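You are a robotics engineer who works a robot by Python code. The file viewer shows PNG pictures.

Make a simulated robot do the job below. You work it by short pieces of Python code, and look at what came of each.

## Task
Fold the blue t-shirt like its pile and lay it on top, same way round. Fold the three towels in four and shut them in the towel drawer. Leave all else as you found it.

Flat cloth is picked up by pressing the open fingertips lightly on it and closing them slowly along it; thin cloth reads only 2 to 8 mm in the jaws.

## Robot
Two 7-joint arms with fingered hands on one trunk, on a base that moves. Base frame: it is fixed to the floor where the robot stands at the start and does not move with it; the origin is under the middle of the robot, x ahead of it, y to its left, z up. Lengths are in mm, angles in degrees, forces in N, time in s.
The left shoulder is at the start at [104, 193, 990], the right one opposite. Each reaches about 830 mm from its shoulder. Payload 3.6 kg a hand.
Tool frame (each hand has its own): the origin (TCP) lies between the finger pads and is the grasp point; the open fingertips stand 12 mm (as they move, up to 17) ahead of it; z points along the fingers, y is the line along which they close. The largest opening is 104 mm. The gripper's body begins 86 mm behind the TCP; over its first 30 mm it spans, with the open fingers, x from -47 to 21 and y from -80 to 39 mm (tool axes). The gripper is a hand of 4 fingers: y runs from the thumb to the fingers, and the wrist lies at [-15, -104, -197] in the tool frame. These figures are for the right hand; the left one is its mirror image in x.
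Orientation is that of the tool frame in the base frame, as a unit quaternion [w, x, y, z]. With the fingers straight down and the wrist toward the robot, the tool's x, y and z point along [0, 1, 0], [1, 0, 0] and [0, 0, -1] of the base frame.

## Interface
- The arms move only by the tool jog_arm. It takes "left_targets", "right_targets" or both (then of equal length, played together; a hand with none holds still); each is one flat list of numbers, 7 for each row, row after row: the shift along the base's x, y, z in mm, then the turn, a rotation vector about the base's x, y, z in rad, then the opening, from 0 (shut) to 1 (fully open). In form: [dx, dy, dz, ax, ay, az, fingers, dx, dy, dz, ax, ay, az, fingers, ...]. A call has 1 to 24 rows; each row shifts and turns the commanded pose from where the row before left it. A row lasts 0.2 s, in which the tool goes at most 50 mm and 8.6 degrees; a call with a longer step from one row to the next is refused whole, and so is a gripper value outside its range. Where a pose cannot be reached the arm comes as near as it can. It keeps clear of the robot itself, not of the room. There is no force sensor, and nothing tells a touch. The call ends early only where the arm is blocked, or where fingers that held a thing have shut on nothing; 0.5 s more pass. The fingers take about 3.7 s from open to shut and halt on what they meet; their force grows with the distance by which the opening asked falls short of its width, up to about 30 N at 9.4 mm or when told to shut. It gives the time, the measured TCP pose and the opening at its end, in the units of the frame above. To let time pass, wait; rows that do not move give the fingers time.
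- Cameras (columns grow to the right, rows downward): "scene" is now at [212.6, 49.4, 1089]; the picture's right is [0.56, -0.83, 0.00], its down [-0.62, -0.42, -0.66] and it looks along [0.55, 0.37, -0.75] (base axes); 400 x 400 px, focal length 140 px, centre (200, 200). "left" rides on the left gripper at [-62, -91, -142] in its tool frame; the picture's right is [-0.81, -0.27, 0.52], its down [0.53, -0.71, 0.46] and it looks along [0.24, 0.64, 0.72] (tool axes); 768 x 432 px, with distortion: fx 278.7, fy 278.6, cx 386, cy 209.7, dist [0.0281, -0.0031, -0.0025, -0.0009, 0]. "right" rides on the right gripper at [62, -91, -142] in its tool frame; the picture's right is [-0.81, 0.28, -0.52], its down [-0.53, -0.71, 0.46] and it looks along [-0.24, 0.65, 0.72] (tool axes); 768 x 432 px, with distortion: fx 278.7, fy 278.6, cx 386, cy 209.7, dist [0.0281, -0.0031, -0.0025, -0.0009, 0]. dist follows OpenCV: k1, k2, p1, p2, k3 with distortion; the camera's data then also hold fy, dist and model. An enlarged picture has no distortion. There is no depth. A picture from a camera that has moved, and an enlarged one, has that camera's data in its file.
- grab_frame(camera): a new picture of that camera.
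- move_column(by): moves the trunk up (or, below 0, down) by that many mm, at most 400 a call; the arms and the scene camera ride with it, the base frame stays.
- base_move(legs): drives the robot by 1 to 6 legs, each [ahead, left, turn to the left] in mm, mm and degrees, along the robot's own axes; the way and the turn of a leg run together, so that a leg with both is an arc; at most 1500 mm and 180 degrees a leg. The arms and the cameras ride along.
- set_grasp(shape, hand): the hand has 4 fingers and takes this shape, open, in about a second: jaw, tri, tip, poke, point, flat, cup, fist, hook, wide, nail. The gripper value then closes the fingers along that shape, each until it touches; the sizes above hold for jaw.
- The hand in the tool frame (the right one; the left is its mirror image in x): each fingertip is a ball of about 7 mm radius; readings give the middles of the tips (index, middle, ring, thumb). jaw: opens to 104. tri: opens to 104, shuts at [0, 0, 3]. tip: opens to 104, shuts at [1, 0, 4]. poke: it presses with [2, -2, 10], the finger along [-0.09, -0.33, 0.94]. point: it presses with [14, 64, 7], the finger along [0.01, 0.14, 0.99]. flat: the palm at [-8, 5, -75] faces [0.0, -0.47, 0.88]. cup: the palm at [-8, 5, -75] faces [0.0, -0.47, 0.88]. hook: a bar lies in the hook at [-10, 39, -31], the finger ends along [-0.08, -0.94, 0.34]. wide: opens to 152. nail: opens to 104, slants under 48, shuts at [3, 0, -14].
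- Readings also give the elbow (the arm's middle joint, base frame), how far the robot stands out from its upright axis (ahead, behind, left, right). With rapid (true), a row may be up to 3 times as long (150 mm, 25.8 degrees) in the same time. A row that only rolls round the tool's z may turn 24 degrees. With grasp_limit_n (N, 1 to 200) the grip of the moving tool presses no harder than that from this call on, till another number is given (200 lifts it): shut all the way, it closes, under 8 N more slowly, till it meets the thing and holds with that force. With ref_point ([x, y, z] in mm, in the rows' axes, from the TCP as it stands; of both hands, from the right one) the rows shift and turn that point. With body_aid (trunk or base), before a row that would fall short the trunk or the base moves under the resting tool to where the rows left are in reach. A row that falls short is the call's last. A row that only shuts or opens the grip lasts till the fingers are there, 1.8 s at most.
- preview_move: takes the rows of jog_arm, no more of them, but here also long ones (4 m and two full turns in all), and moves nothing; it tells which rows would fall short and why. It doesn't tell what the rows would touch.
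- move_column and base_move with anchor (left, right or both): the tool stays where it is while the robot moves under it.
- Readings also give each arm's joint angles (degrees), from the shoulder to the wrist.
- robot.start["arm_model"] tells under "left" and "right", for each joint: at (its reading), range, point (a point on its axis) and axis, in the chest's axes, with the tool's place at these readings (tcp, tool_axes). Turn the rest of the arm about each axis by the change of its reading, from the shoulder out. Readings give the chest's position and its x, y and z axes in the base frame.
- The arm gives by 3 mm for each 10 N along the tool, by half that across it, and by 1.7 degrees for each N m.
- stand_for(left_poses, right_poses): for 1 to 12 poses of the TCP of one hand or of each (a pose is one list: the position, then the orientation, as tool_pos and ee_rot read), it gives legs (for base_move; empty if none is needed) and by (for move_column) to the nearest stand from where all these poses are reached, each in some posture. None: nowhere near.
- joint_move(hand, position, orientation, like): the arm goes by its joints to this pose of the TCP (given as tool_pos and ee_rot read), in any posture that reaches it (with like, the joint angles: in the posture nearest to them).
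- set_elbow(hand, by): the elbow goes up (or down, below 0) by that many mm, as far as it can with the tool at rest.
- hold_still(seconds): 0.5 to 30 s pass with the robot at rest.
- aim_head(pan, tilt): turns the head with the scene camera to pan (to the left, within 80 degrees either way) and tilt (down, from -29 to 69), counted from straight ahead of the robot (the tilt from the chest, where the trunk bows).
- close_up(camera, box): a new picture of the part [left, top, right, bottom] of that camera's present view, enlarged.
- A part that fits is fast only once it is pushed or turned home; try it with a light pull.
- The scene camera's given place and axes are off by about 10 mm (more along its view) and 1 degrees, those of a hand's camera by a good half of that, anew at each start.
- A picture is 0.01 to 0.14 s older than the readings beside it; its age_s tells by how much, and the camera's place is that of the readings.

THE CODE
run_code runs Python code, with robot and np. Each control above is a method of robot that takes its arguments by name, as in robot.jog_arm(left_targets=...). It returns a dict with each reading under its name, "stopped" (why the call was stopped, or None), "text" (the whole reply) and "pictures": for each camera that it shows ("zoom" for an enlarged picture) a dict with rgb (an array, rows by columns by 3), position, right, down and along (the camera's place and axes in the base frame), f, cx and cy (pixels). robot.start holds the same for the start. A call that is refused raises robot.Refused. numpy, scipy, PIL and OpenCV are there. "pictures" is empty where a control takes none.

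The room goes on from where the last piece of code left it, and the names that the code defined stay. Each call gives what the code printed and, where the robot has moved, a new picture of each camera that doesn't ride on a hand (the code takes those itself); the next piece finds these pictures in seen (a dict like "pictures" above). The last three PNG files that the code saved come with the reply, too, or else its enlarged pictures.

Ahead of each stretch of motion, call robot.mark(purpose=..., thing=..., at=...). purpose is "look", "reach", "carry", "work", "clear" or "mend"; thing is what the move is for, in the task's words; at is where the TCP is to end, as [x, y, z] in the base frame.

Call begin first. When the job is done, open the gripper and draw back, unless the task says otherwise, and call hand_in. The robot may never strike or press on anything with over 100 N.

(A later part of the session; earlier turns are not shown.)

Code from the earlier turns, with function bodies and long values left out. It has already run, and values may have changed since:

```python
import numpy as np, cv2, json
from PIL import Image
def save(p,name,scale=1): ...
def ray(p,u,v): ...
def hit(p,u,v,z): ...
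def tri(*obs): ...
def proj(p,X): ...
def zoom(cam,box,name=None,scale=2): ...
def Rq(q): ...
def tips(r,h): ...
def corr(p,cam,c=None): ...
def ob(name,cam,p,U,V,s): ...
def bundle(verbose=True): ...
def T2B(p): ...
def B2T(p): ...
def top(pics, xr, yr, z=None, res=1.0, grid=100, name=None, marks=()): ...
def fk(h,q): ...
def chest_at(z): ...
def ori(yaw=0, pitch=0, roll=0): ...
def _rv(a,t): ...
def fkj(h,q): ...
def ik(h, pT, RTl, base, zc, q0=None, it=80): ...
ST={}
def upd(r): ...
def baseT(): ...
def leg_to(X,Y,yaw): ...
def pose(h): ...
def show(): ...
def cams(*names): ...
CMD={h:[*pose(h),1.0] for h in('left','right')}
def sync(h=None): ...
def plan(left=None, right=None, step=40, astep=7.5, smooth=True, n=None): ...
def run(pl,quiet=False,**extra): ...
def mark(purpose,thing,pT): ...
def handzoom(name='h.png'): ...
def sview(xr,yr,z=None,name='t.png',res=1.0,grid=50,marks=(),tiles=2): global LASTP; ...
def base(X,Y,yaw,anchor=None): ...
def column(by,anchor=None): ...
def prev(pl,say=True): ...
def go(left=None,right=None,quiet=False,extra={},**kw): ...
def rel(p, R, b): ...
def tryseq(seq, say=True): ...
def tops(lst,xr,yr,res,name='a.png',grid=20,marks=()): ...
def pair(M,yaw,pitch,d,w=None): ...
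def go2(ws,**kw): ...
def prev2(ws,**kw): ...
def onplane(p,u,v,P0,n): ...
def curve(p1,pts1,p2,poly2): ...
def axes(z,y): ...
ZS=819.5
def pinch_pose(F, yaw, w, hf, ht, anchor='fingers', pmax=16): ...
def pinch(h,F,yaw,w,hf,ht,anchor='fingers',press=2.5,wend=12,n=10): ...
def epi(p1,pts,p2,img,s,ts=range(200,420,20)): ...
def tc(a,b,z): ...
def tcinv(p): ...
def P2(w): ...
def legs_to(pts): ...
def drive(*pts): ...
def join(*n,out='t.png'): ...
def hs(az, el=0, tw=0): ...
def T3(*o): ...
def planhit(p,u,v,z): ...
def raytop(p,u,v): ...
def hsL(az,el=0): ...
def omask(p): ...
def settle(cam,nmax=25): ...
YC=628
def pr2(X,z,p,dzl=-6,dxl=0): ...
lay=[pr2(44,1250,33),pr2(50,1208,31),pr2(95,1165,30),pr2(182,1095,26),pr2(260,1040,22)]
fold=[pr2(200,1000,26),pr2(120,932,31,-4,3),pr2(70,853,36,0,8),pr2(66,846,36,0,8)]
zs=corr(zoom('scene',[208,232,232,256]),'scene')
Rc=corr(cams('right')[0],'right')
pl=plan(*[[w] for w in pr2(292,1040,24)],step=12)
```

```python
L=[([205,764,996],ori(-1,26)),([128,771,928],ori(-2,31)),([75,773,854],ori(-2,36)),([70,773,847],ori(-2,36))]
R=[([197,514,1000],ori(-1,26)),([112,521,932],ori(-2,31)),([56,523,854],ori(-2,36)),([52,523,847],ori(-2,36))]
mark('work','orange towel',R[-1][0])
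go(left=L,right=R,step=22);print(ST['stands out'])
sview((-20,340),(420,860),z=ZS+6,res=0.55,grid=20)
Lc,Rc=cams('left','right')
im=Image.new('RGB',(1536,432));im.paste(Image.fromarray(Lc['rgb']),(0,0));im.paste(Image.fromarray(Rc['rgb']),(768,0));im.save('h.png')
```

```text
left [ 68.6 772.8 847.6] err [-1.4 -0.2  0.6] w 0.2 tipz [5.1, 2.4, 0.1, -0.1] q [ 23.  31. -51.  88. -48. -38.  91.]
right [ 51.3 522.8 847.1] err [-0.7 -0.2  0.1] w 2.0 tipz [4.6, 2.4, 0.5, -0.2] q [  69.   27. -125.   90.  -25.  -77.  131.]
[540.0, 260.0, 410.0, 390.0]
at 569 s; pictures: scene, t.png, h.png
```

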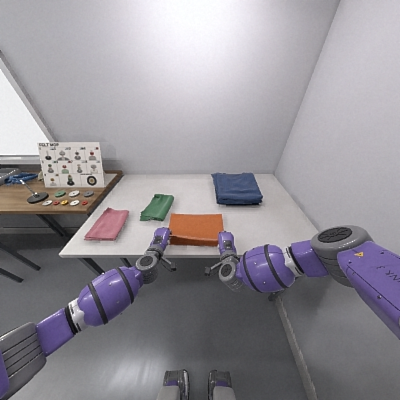

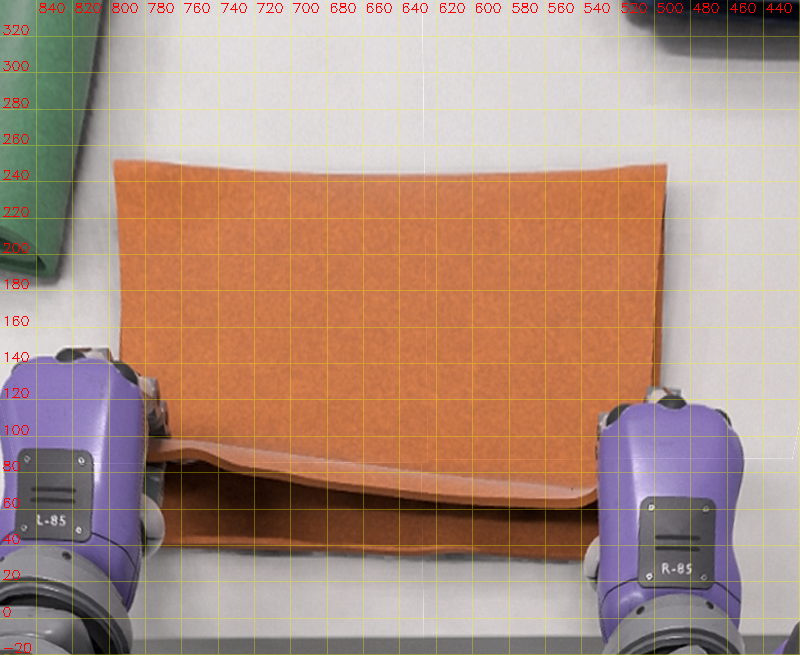

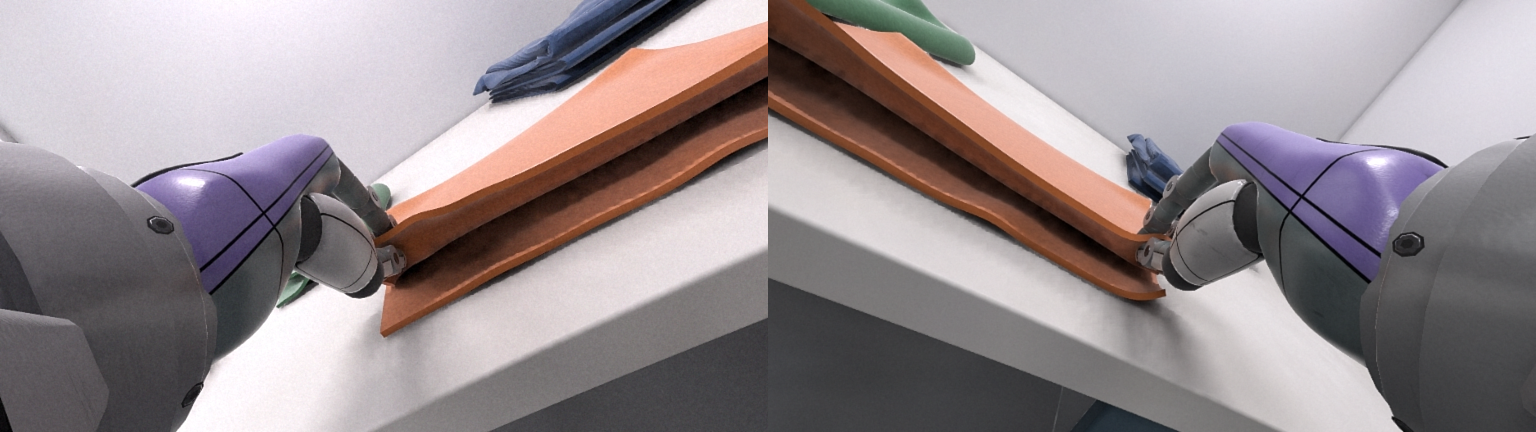

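```python
mark('clear','orange towel',[10,523,965])
go(left=[([70,773,850],None,26)],right=[([52,523,850],None,26)],n=5,quiet=True)
go(left=[([30,776,854],None,28),([0,774,890],None,34),([15,740,975],ori(-25,18),44)],right=[([14,521,854],None,28),([-14,516,890],None,34),([15,490,975],ori(20,18),42)],step=22)
sview((-20,340),(420,860),z=ZS+6,res=0.55,grid=20)
Lc,Rc=cams('left','right')
im=Image.new('RGB',(1536,432));im.paste(Image.fromarray(Lc['rgb']),(0,0));im.paste(Image.fromarray(Rc['rgb']),(768,0));im.save('h.png')
```

```text
left [ 14.4 740.3 975.1] err [-0.6  0.3  0.1] w 45.2 tipz [2.7, 2.7, -0.1, 3.3] q [ 46.  52. -63. 119.  18. -48.  49.]
right [ 14.5 489.2 974.9] err [-0.5 -0.8 -0.1] w 41.5 tipz [4.0, 3.9, 1.5, 2.5] q [  94.   56. -123.  120.   -1.  -43.   98.]
at 575 s; pictures: scene, t.png, h.png
```

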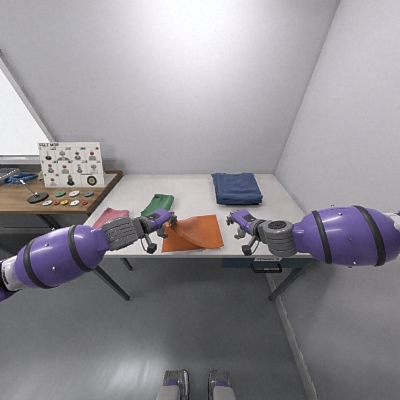

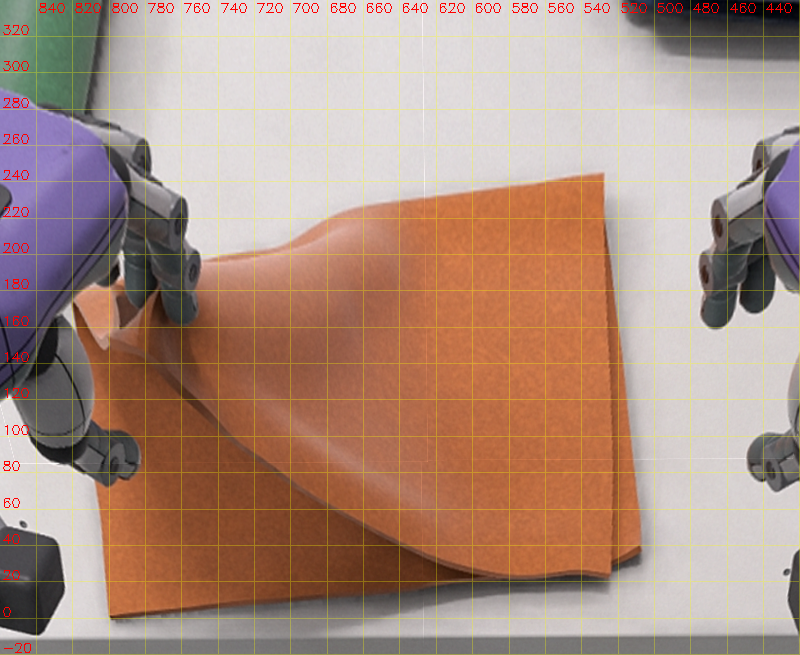

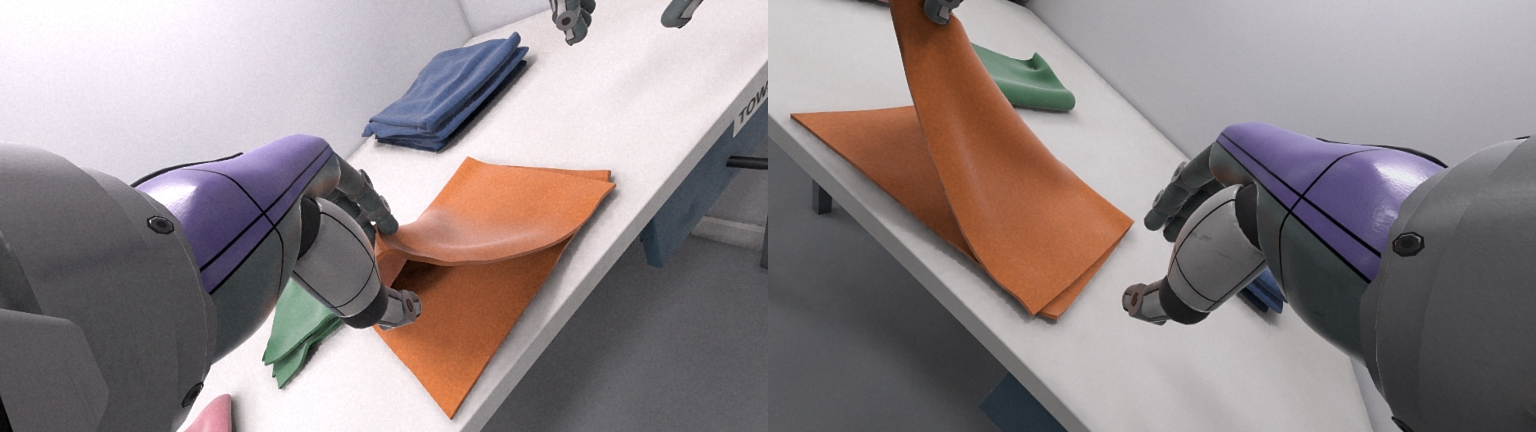

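```python
zs=corr(zoom('scene',[152,205,186,239]),'scene');save(zs,'zs.png',2.5)
zl=corr(zoom('left',[330,180,470,320]),'left');save(zl,'zl.png',1.6)
print(np.round(ST['left_fingertips']))
Rc=corr(Rc,'right');zr=corr(zoom('right',[90,0,250,90]),'right');save(zr,'zr.png',1.6)
```

```text
[[ -7.  31.   3.]
 [ 10.  29.   3.]
 [ 28.  29.  -0.]
 [ -0. -29.   3.]]
at 575 s; pictures: zs.png, zl.png, zr.png
```

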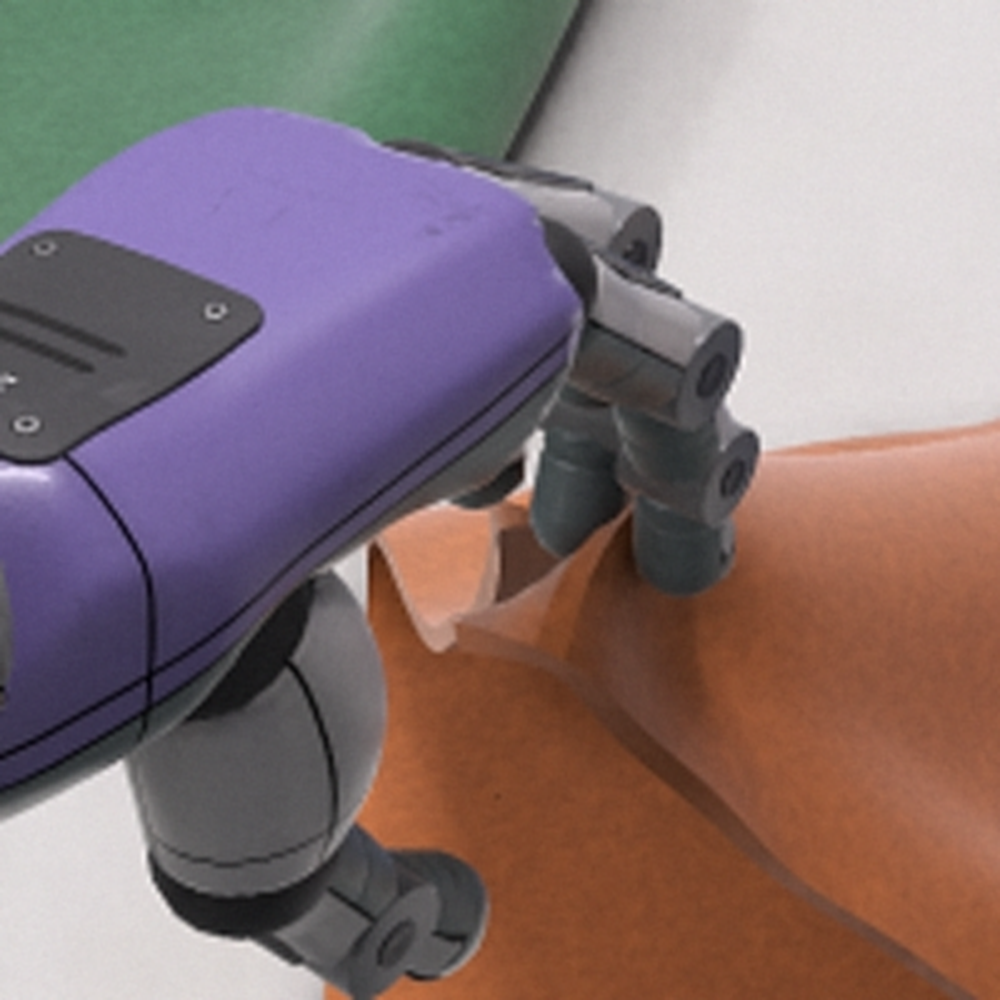

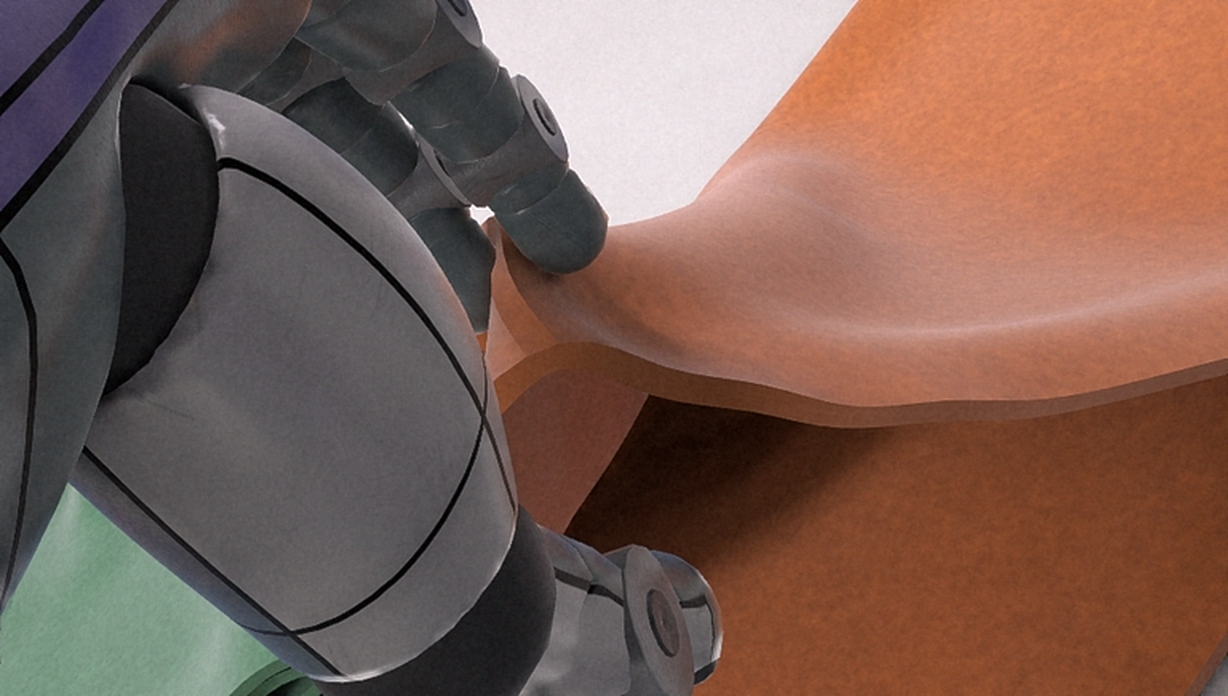

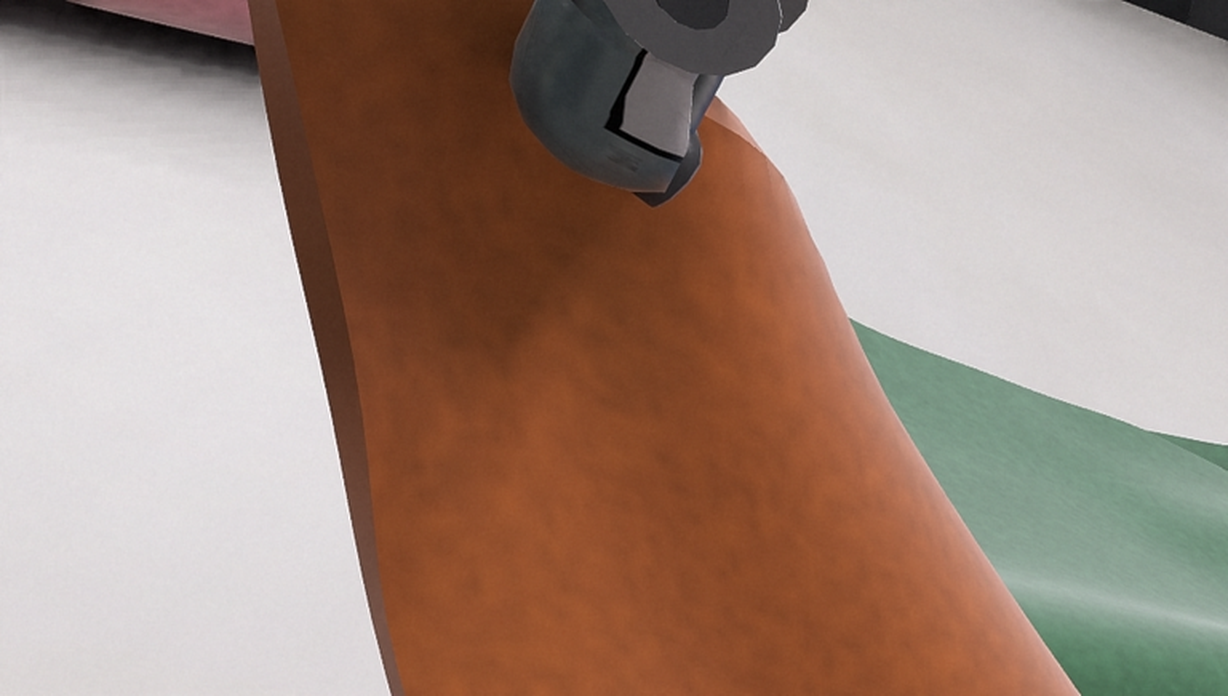

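```python
def byf(f,R,w=44): return (np.array(f,float)-R@np.array([2,w/2+7,3.]),R,w)
L=[byf([105,735,960],ori(-25,14)),byf([155,735,928],ori(-25,10)),byf([115,765,915],ori(-28,10)),byf([62,797,875],ori(-32,6)),byf([40,808,846],ori(-35,2))]
pl=plan(left=L,step=18)
if prev(pl):
    mark('mend','orange towel',L[-1][0])
    run(pl)
    sview((-40,320),(440,880),z=ZS+6,res=0.55,grid=20)
    Lc,Rc=cams('left','right')
    im=Image.new('RGB',(1536,432));im.paste(Image.fromarray(Lc['rgb']),(0,0));im.paste(Image.fromarray(Rc['rgb']),(768,0));im.save('h.png')
```

```text
16 rows every row is in reach
left [ 13.9 823.5 848.3] err [-1.1  0.5  0.3] w 43.5 tipz [3.9, 3.4, -0.1, 3.3] q [ 56.  53. -80.  92.  52. -29.  15.]
at 579 s; pictures: scene, t.png, h.png
```

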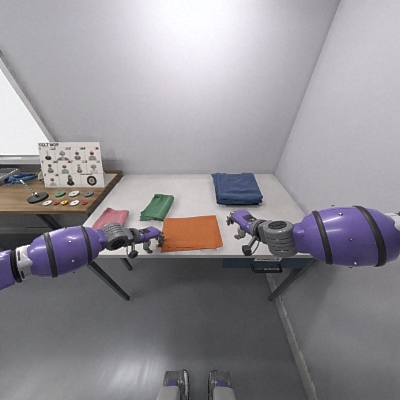

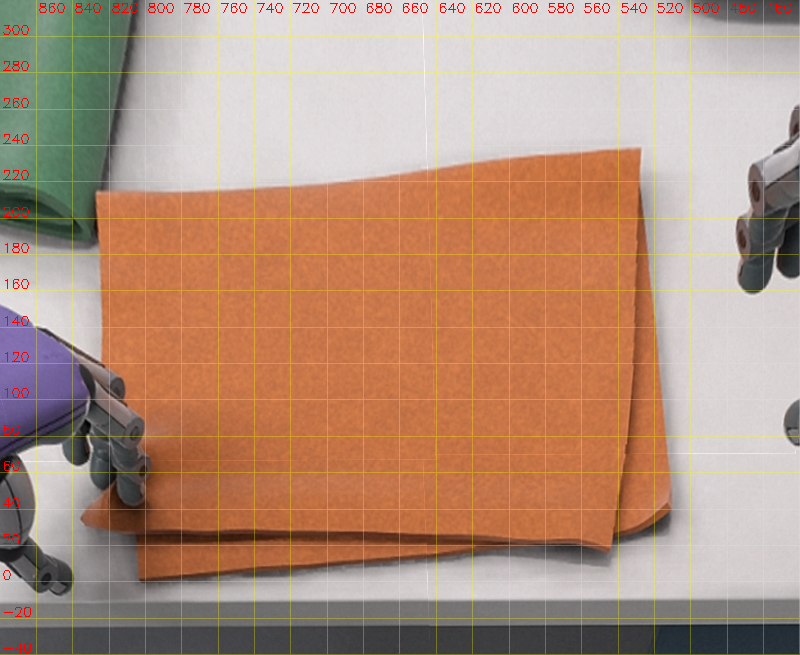

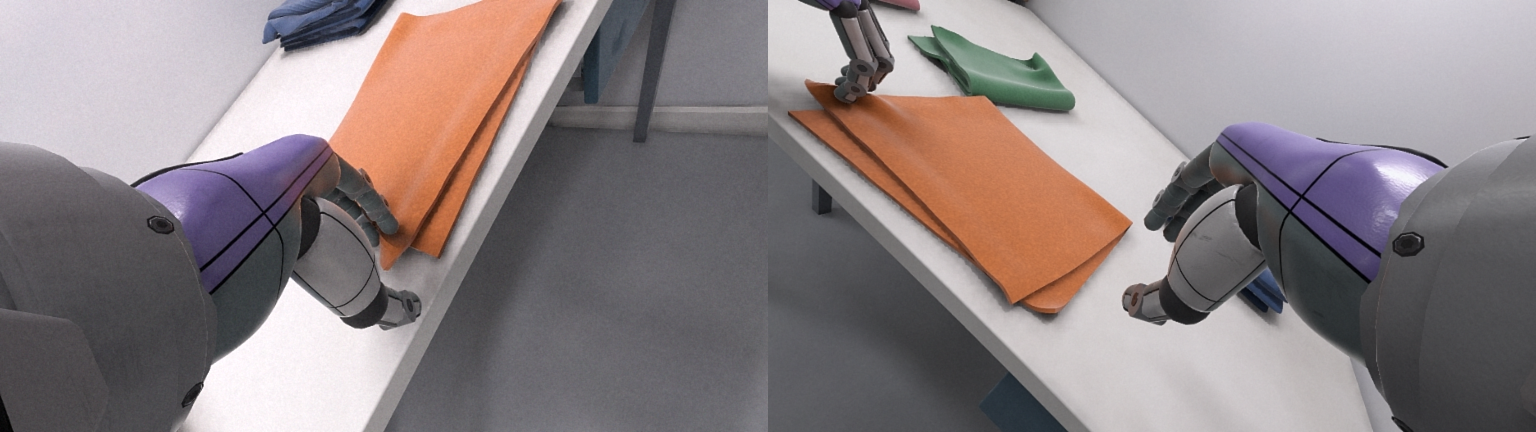

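```python
L=[byf([36,795,885],ori(-35,2)),byf([18,776,880],ori(-35,2)),byf([14,780,845],ori(-35,0))]
go(left=L,step=12)
sview((-40,320),(440,880),z=ZS+6,res=0.55,grid=20)
Lc,Rc=cams('left','right')
im=Image.new('RGB',(1536,432));im.paste(Image.fromarray(Lc['rgb']),(0,0));im.paste(Image.fromarray(Rc['rgb']),(768,0));im.save('h.png')
```

```text
left [-11.5 794.5 849. ] err [-0.6 -0.5  1. ] w 43.0 tipz [3.6, 3.7, -0.1, 3.3] q [ 52.  52. -78.  99.  42. -36.  24.]
at 581 s; pictures: scene, t.png, h.png
```

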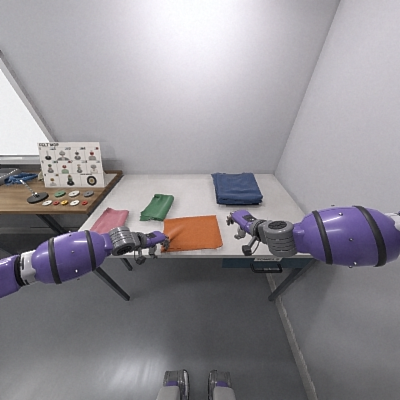

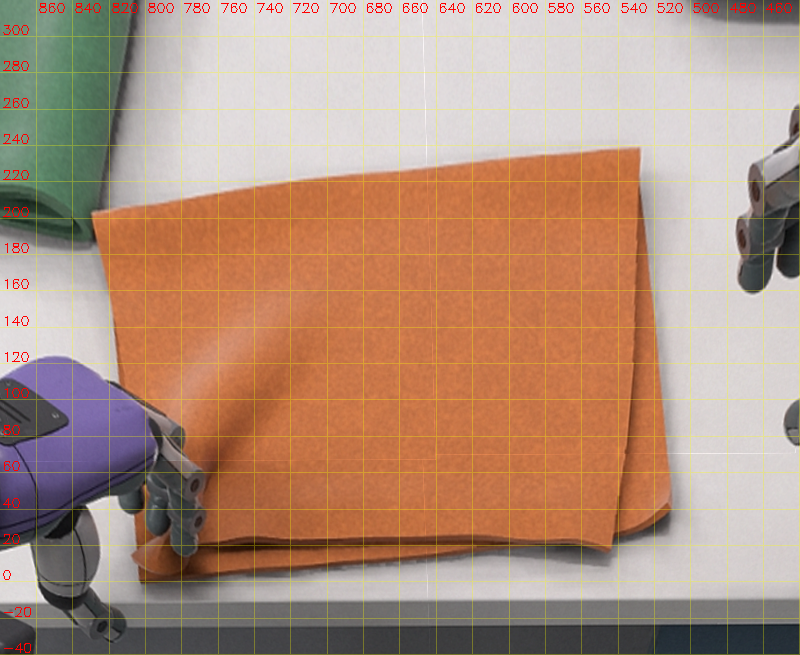

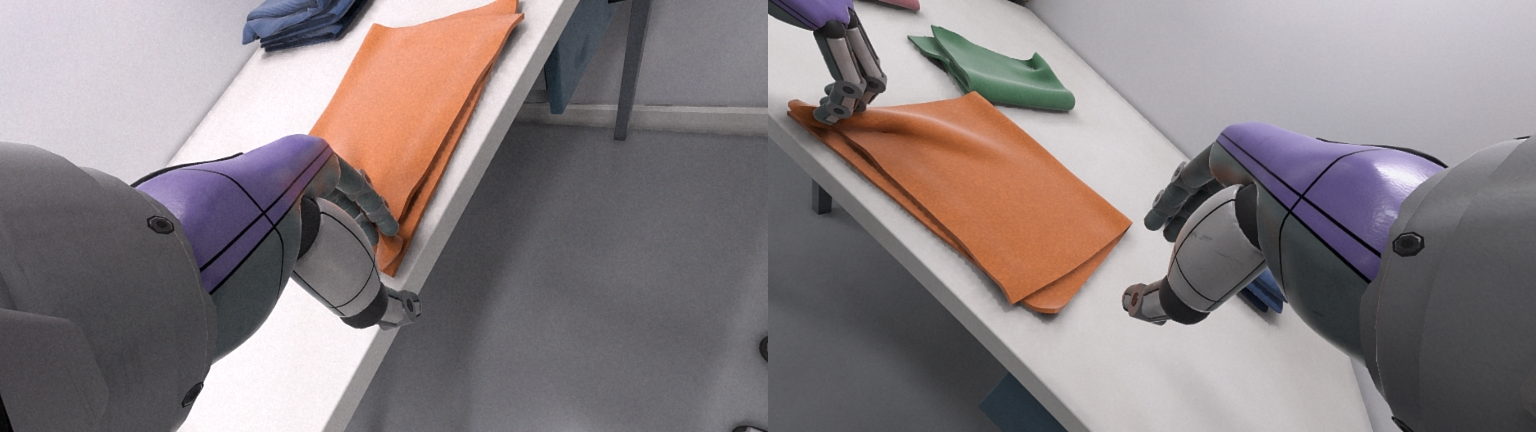

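```python
F=(40,574);p,R=pinch_pose(F,84,34,828.5,826.3);print(p)
pl=plan(right=[(p+[-4,-20,80],ori(60,8),36),(p+[0,0,25],R,34)],step=25)
if prev(pl):
    mark('mend','orange towel',p)
    run(pl)
    Rc=corr(cams('right')[0],'right');top([Rc],(-20,120),(480,640),z=ZS+7,res=0.25,grid=10,name='t.png')
    print(B2T(tips(ST,'right')).round(1))
```

```text
[ 37.46657228 549.89604532 837.64035342]
9 rows every row is in reach
right [ 37.  549.5 861.8] err [-0.5 -0.4 -0.8] w 34.2 tipz [4.1, 4.1, 0.6, 3.0] q [  89.   26. -132.   64.   -9.   33.   78.]
[[ 33.9 574.  859.8]
 [ 50.6 573.  859.9]
 [ 67.1 570.6 863.5]
 [ 33.6 523.9 856.5]]
at 584 s; pictures: scene, t.png
```

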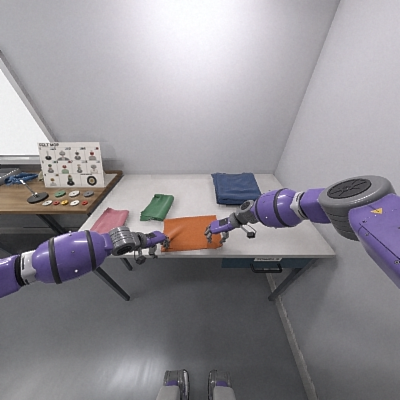

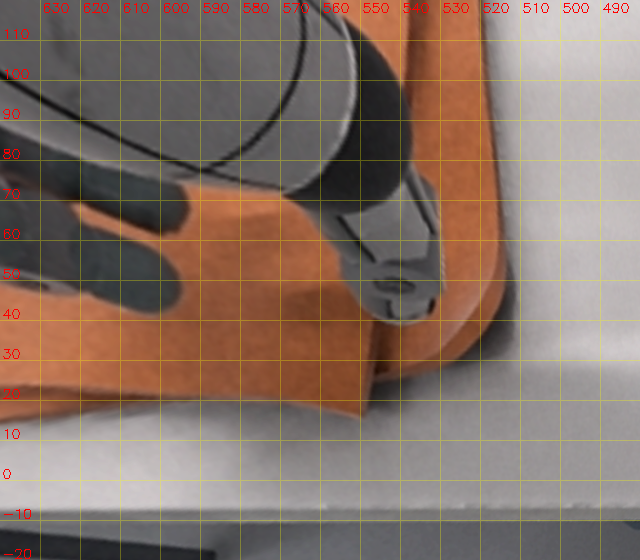

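```python
F=(43,577);p,R=pinch_pose(F,84,30,828.5,826.8)
go(right=[(p+[0,0,6],R,30),(p-[0,0,2],R,30)],step=10)
print(B2T(tips(ST,'right')).round(1))
zr=corr(zoom('right',[280,190,460,330]),'right');save(zr,'zr.png',1.6)
```

```text
right [ 40.4 554.6 837.2] err [-0.3 -0.3  1.3] w 31.5 tipz [3.7, 4.2, 0.6, 3.0] q [  85.   22. -130.   58.   -9.   34.   76.]
[[ 37.4 577.4 835.2]
 [ 53.7 576.3 834.9]
 [ 70.5 574.3 838.6]
 [ 39.  532.1 832.4]]
at 585 s; pictures: scene, zr.png
```

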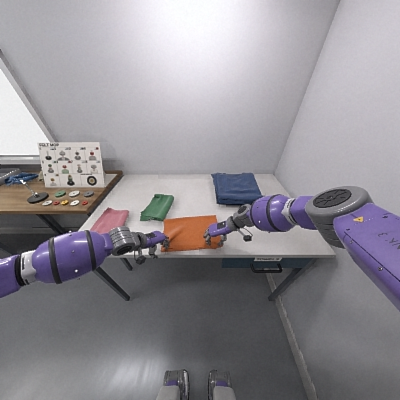

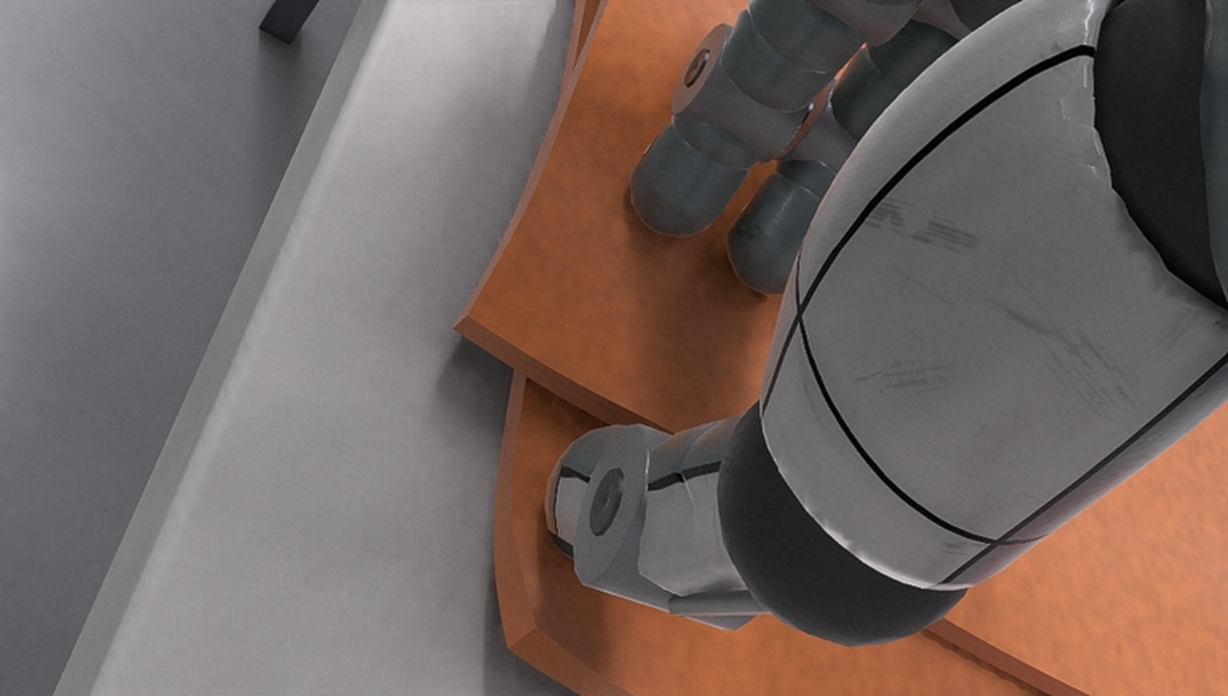

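```python
pinch('right',F,84,30,828.5,827.6,'fingers',press=2.2,wend=10,n=8)
zr=corr(zoom('right',[280,190,460,330]),'right');save(zr,'zr.png',1.6)
zs=corr(zoom('scene',[205,228,235,258]),'scene');save(zs,'zs.png',2)
```

```text
right [ 41.5 563.9 837. ] err [-0.2 -0.8  0.9] w 2.0 tipz [3.4, 3.8, -0.3, -0.2] q [  84.   22. -129.   57.   -8.   35.   75.]
at 588 s; pictures: scene, zr.png, zs.png
```

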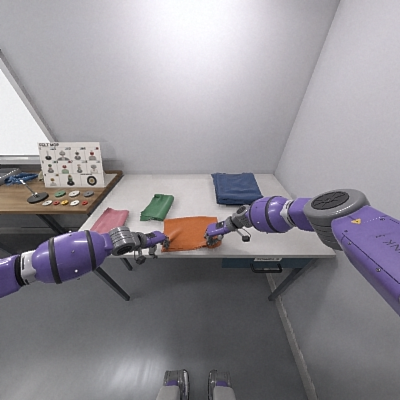

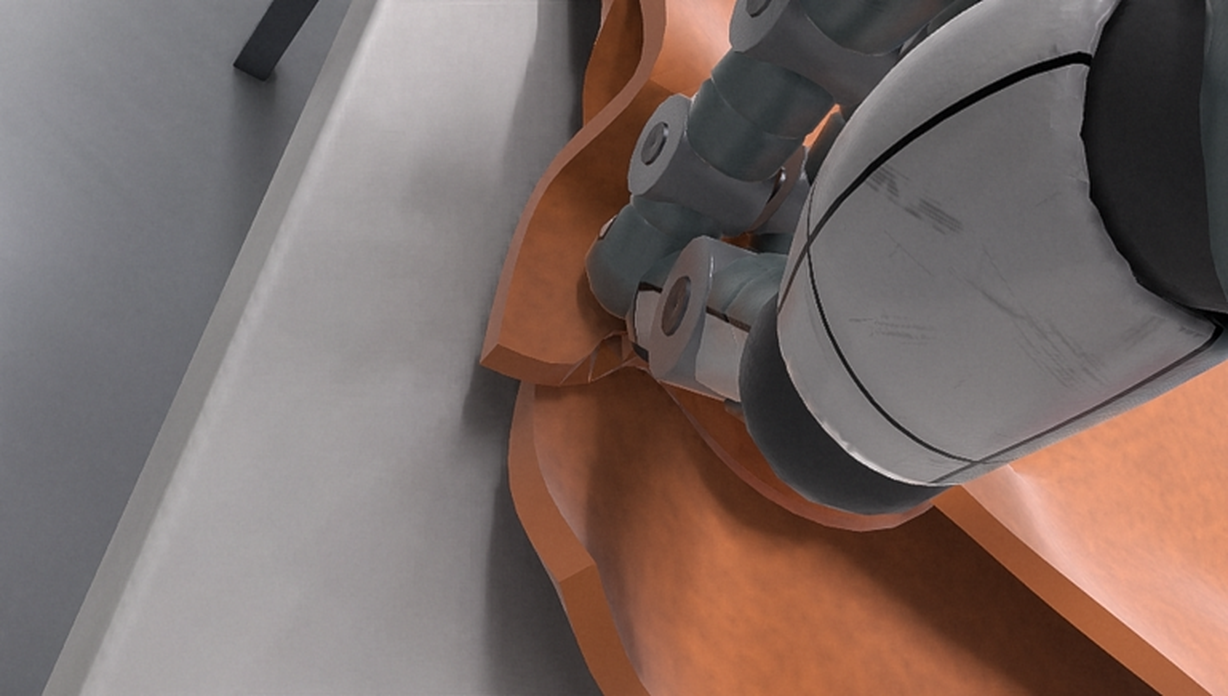

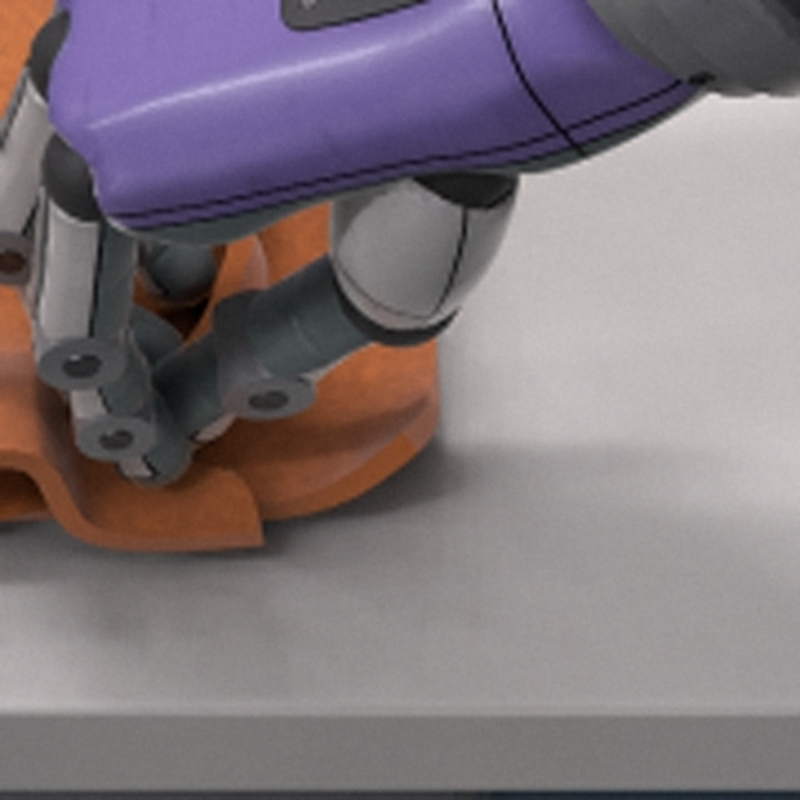

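```python
p0=CMD['right'][0].copy();R0=CMD['right'][1]
go(right=[(p0+[2,-6,27],R0)],n=3)
zr=corr(zoom('right',[240,170,480,370]),'right');save(zr,'zr.png',1.6)
zs=corr(zoom('scene',[195,218,240,263]),'scene');save(zs,'zs.png',2)
```

```text
right [ 43.3 557.9 863.3] err [-0.4 -0.8  0.2] w 0.0 tipz [4.4, 4.0, 1.4, -1.5] q [  88.   25. -130.   62.   -9.   34.   78.]
at 590 s; pictures: scene, zr.png, zs.png
```

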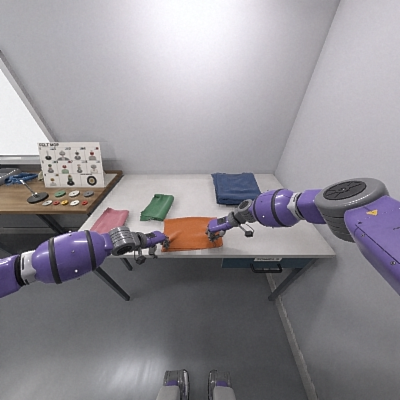

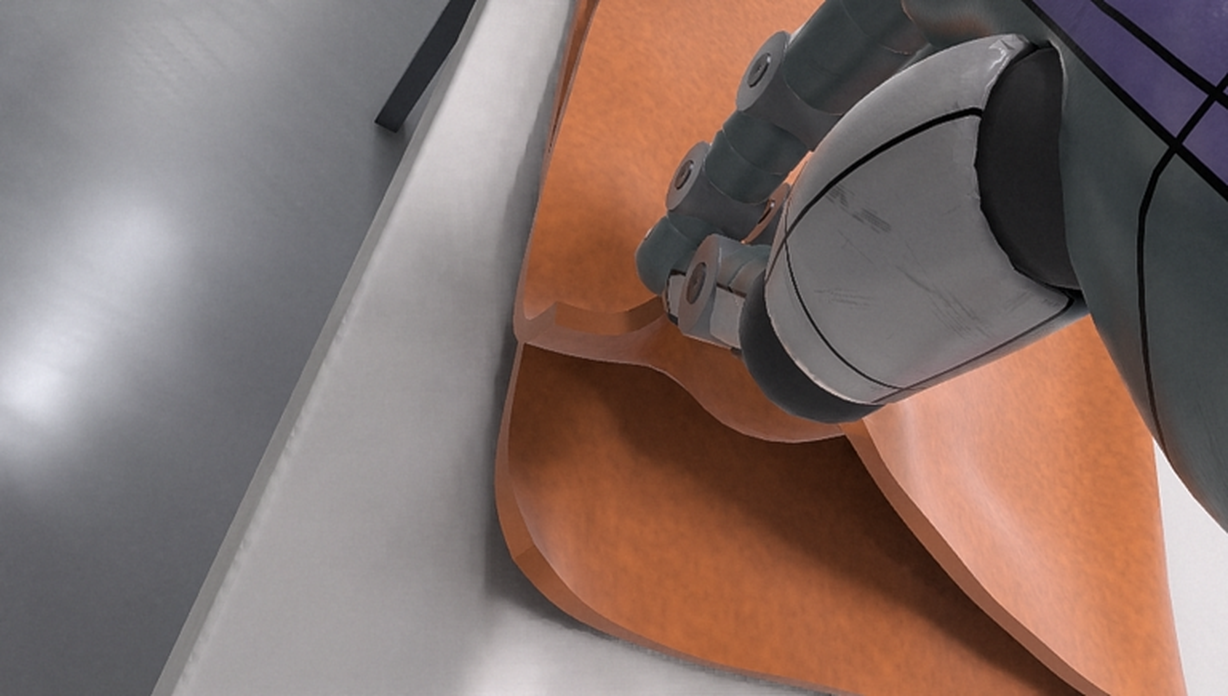

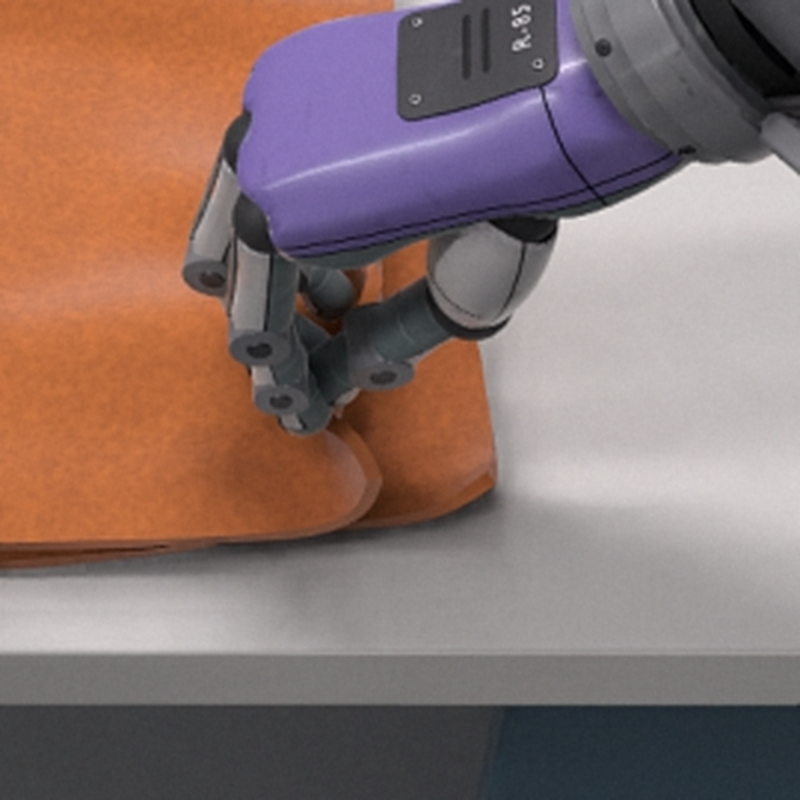

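```python
go(right=[([50,535,862],ori(84,14)),([56,510,848],ori(86,24))],step=9)
sview((-40,320),(440,880),z=ZS+6,res=0.55,grid=20)
Lc,Rc=cams('left','right')
im=Image.new('RGB',(1536,432));im.paste(Image.fromarray(Lc['rgb']),(0,0));im.paste(Image.fromarray(Rc['rgb']),(768,0));im.save('h.png')
```

```text
right [ 56.8 509.7 847.3] err [ 0.8 -0.3 -0.7] w 0.0 tipz [4.4, 4.0, 1.4, -1.5] q [  69.   21. -113.   24.   -0.   68.   57.]
at 592 s; pictures: scene, t.png, h.png
```

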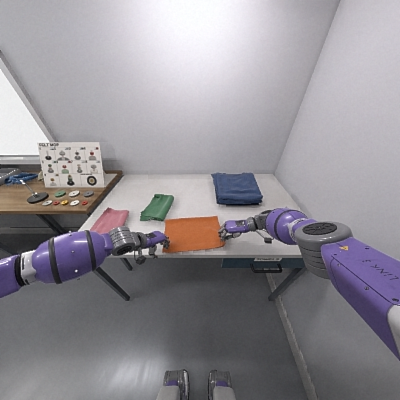

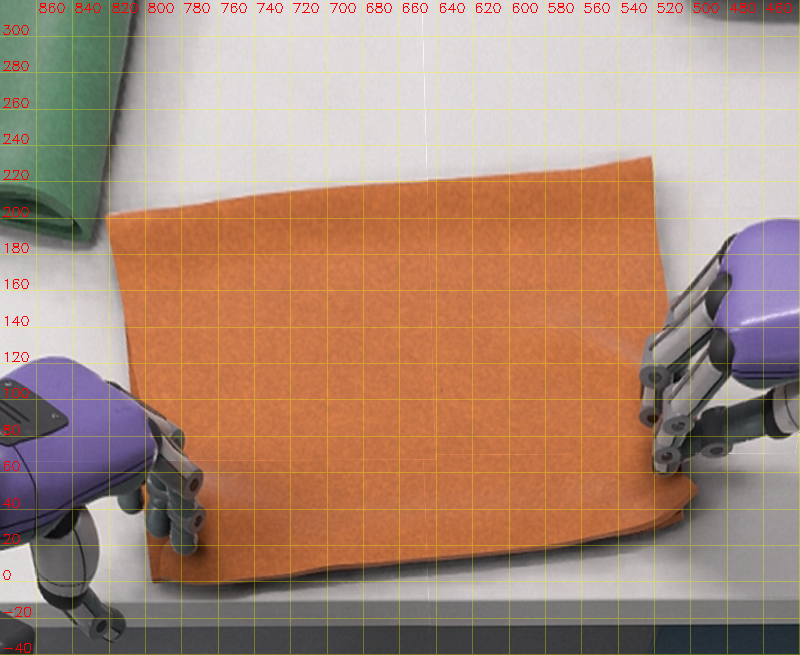

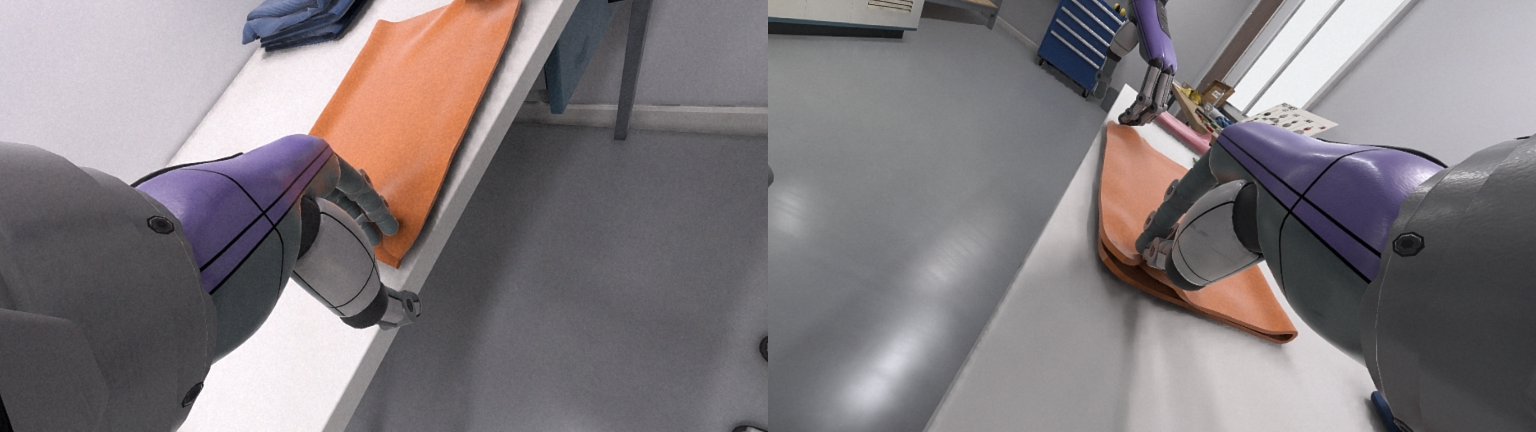

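```python
mark('clear','orange towel',[-12,815,890])
go(left=[([-12,815,885],None,44)],n=3)
zl=corr(zoom('left',[300,150,520,370]),'left');save(zl,'zl.png',1.5)
sview((-40,320),(440,880),z=ZS+6,res=0.55,grid=20)
```

```text
left [-13.1 815.2 885.5] err [-1.1  0.2  0.5] w 43.0 tipz [4.5, 3.9, -0.1, 3.3] q [ 55.  57. -77. 104.  48. -38.  21.]
at 593 s; pictures: scene, zl.png, t.png
```

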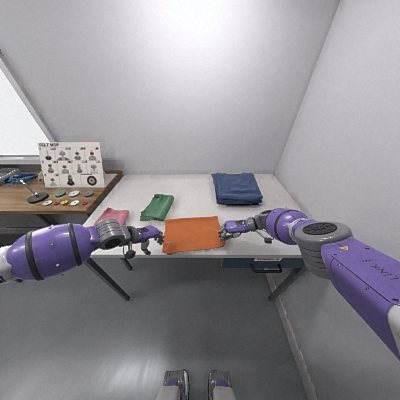

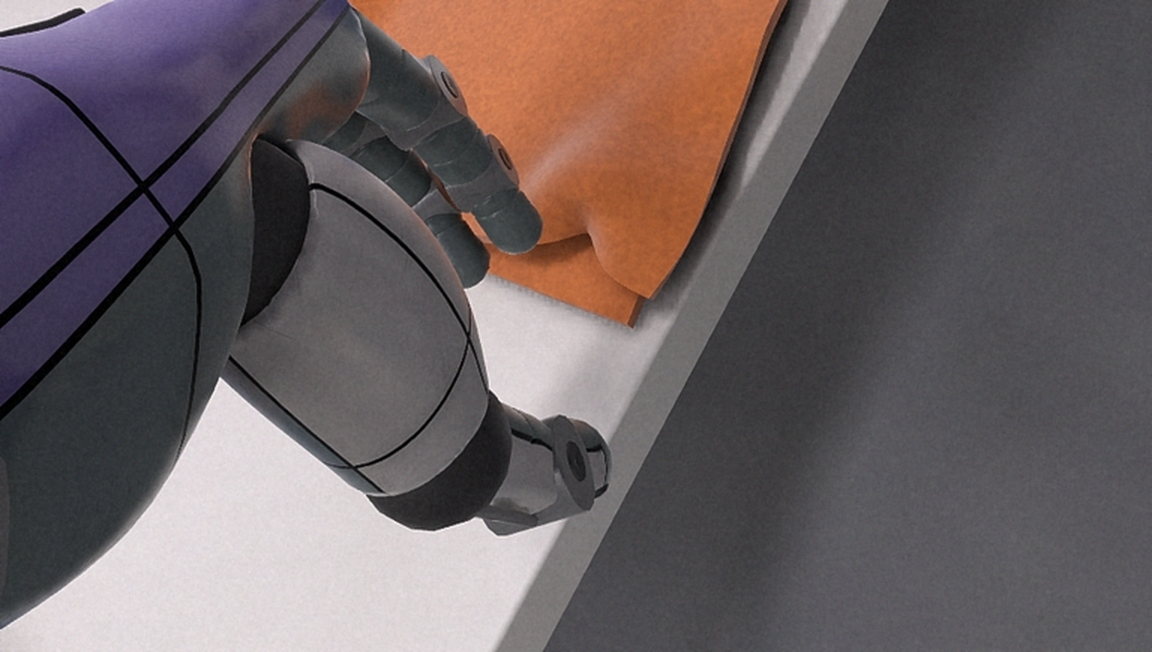

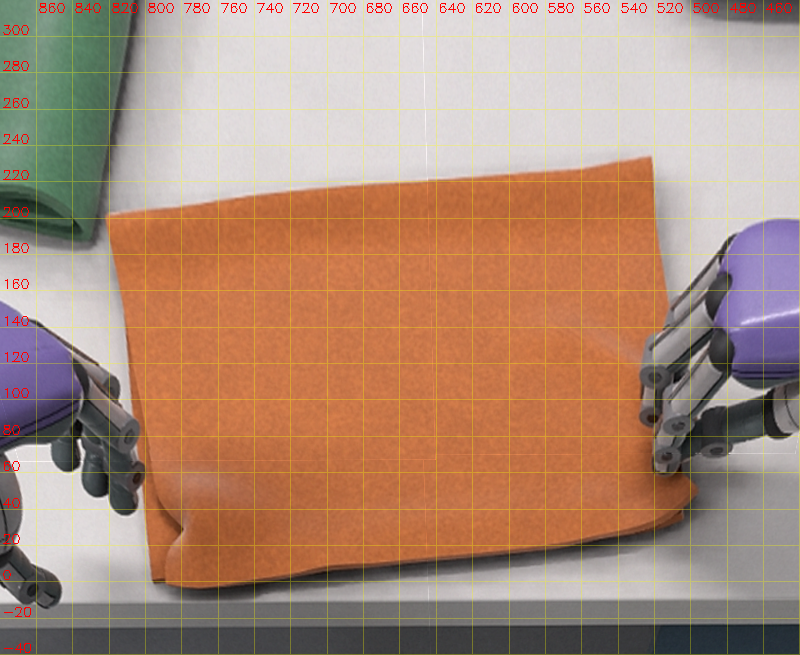

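```python
mark('clear','orange towel',[60,490,880])
go(right=[([56,511,846],ori(86,22),24)],n=4,quiet=True)
go(right=[([57,492,854],ori(86,18),30),([62,490,885],ori(86,10),40)],step=14)
zr=corr(zoom('right',[240,170,480,370]),'right');save(zr,'zr.png',1.4)
sview((-40,320),(440,880),z=ZS+6,res=0.55,grid=20)
```

```text
right [ 62.2 489.2 883.8] err [ 0.2 -0.8 -1.2] w 38.8 tipz [4.1, 4.8, 0.7, 2.9] q [  85.   30. -123.   52.  -10.   50.   71.]
at 595 s; pictures: scene, zr.png, t.png
```

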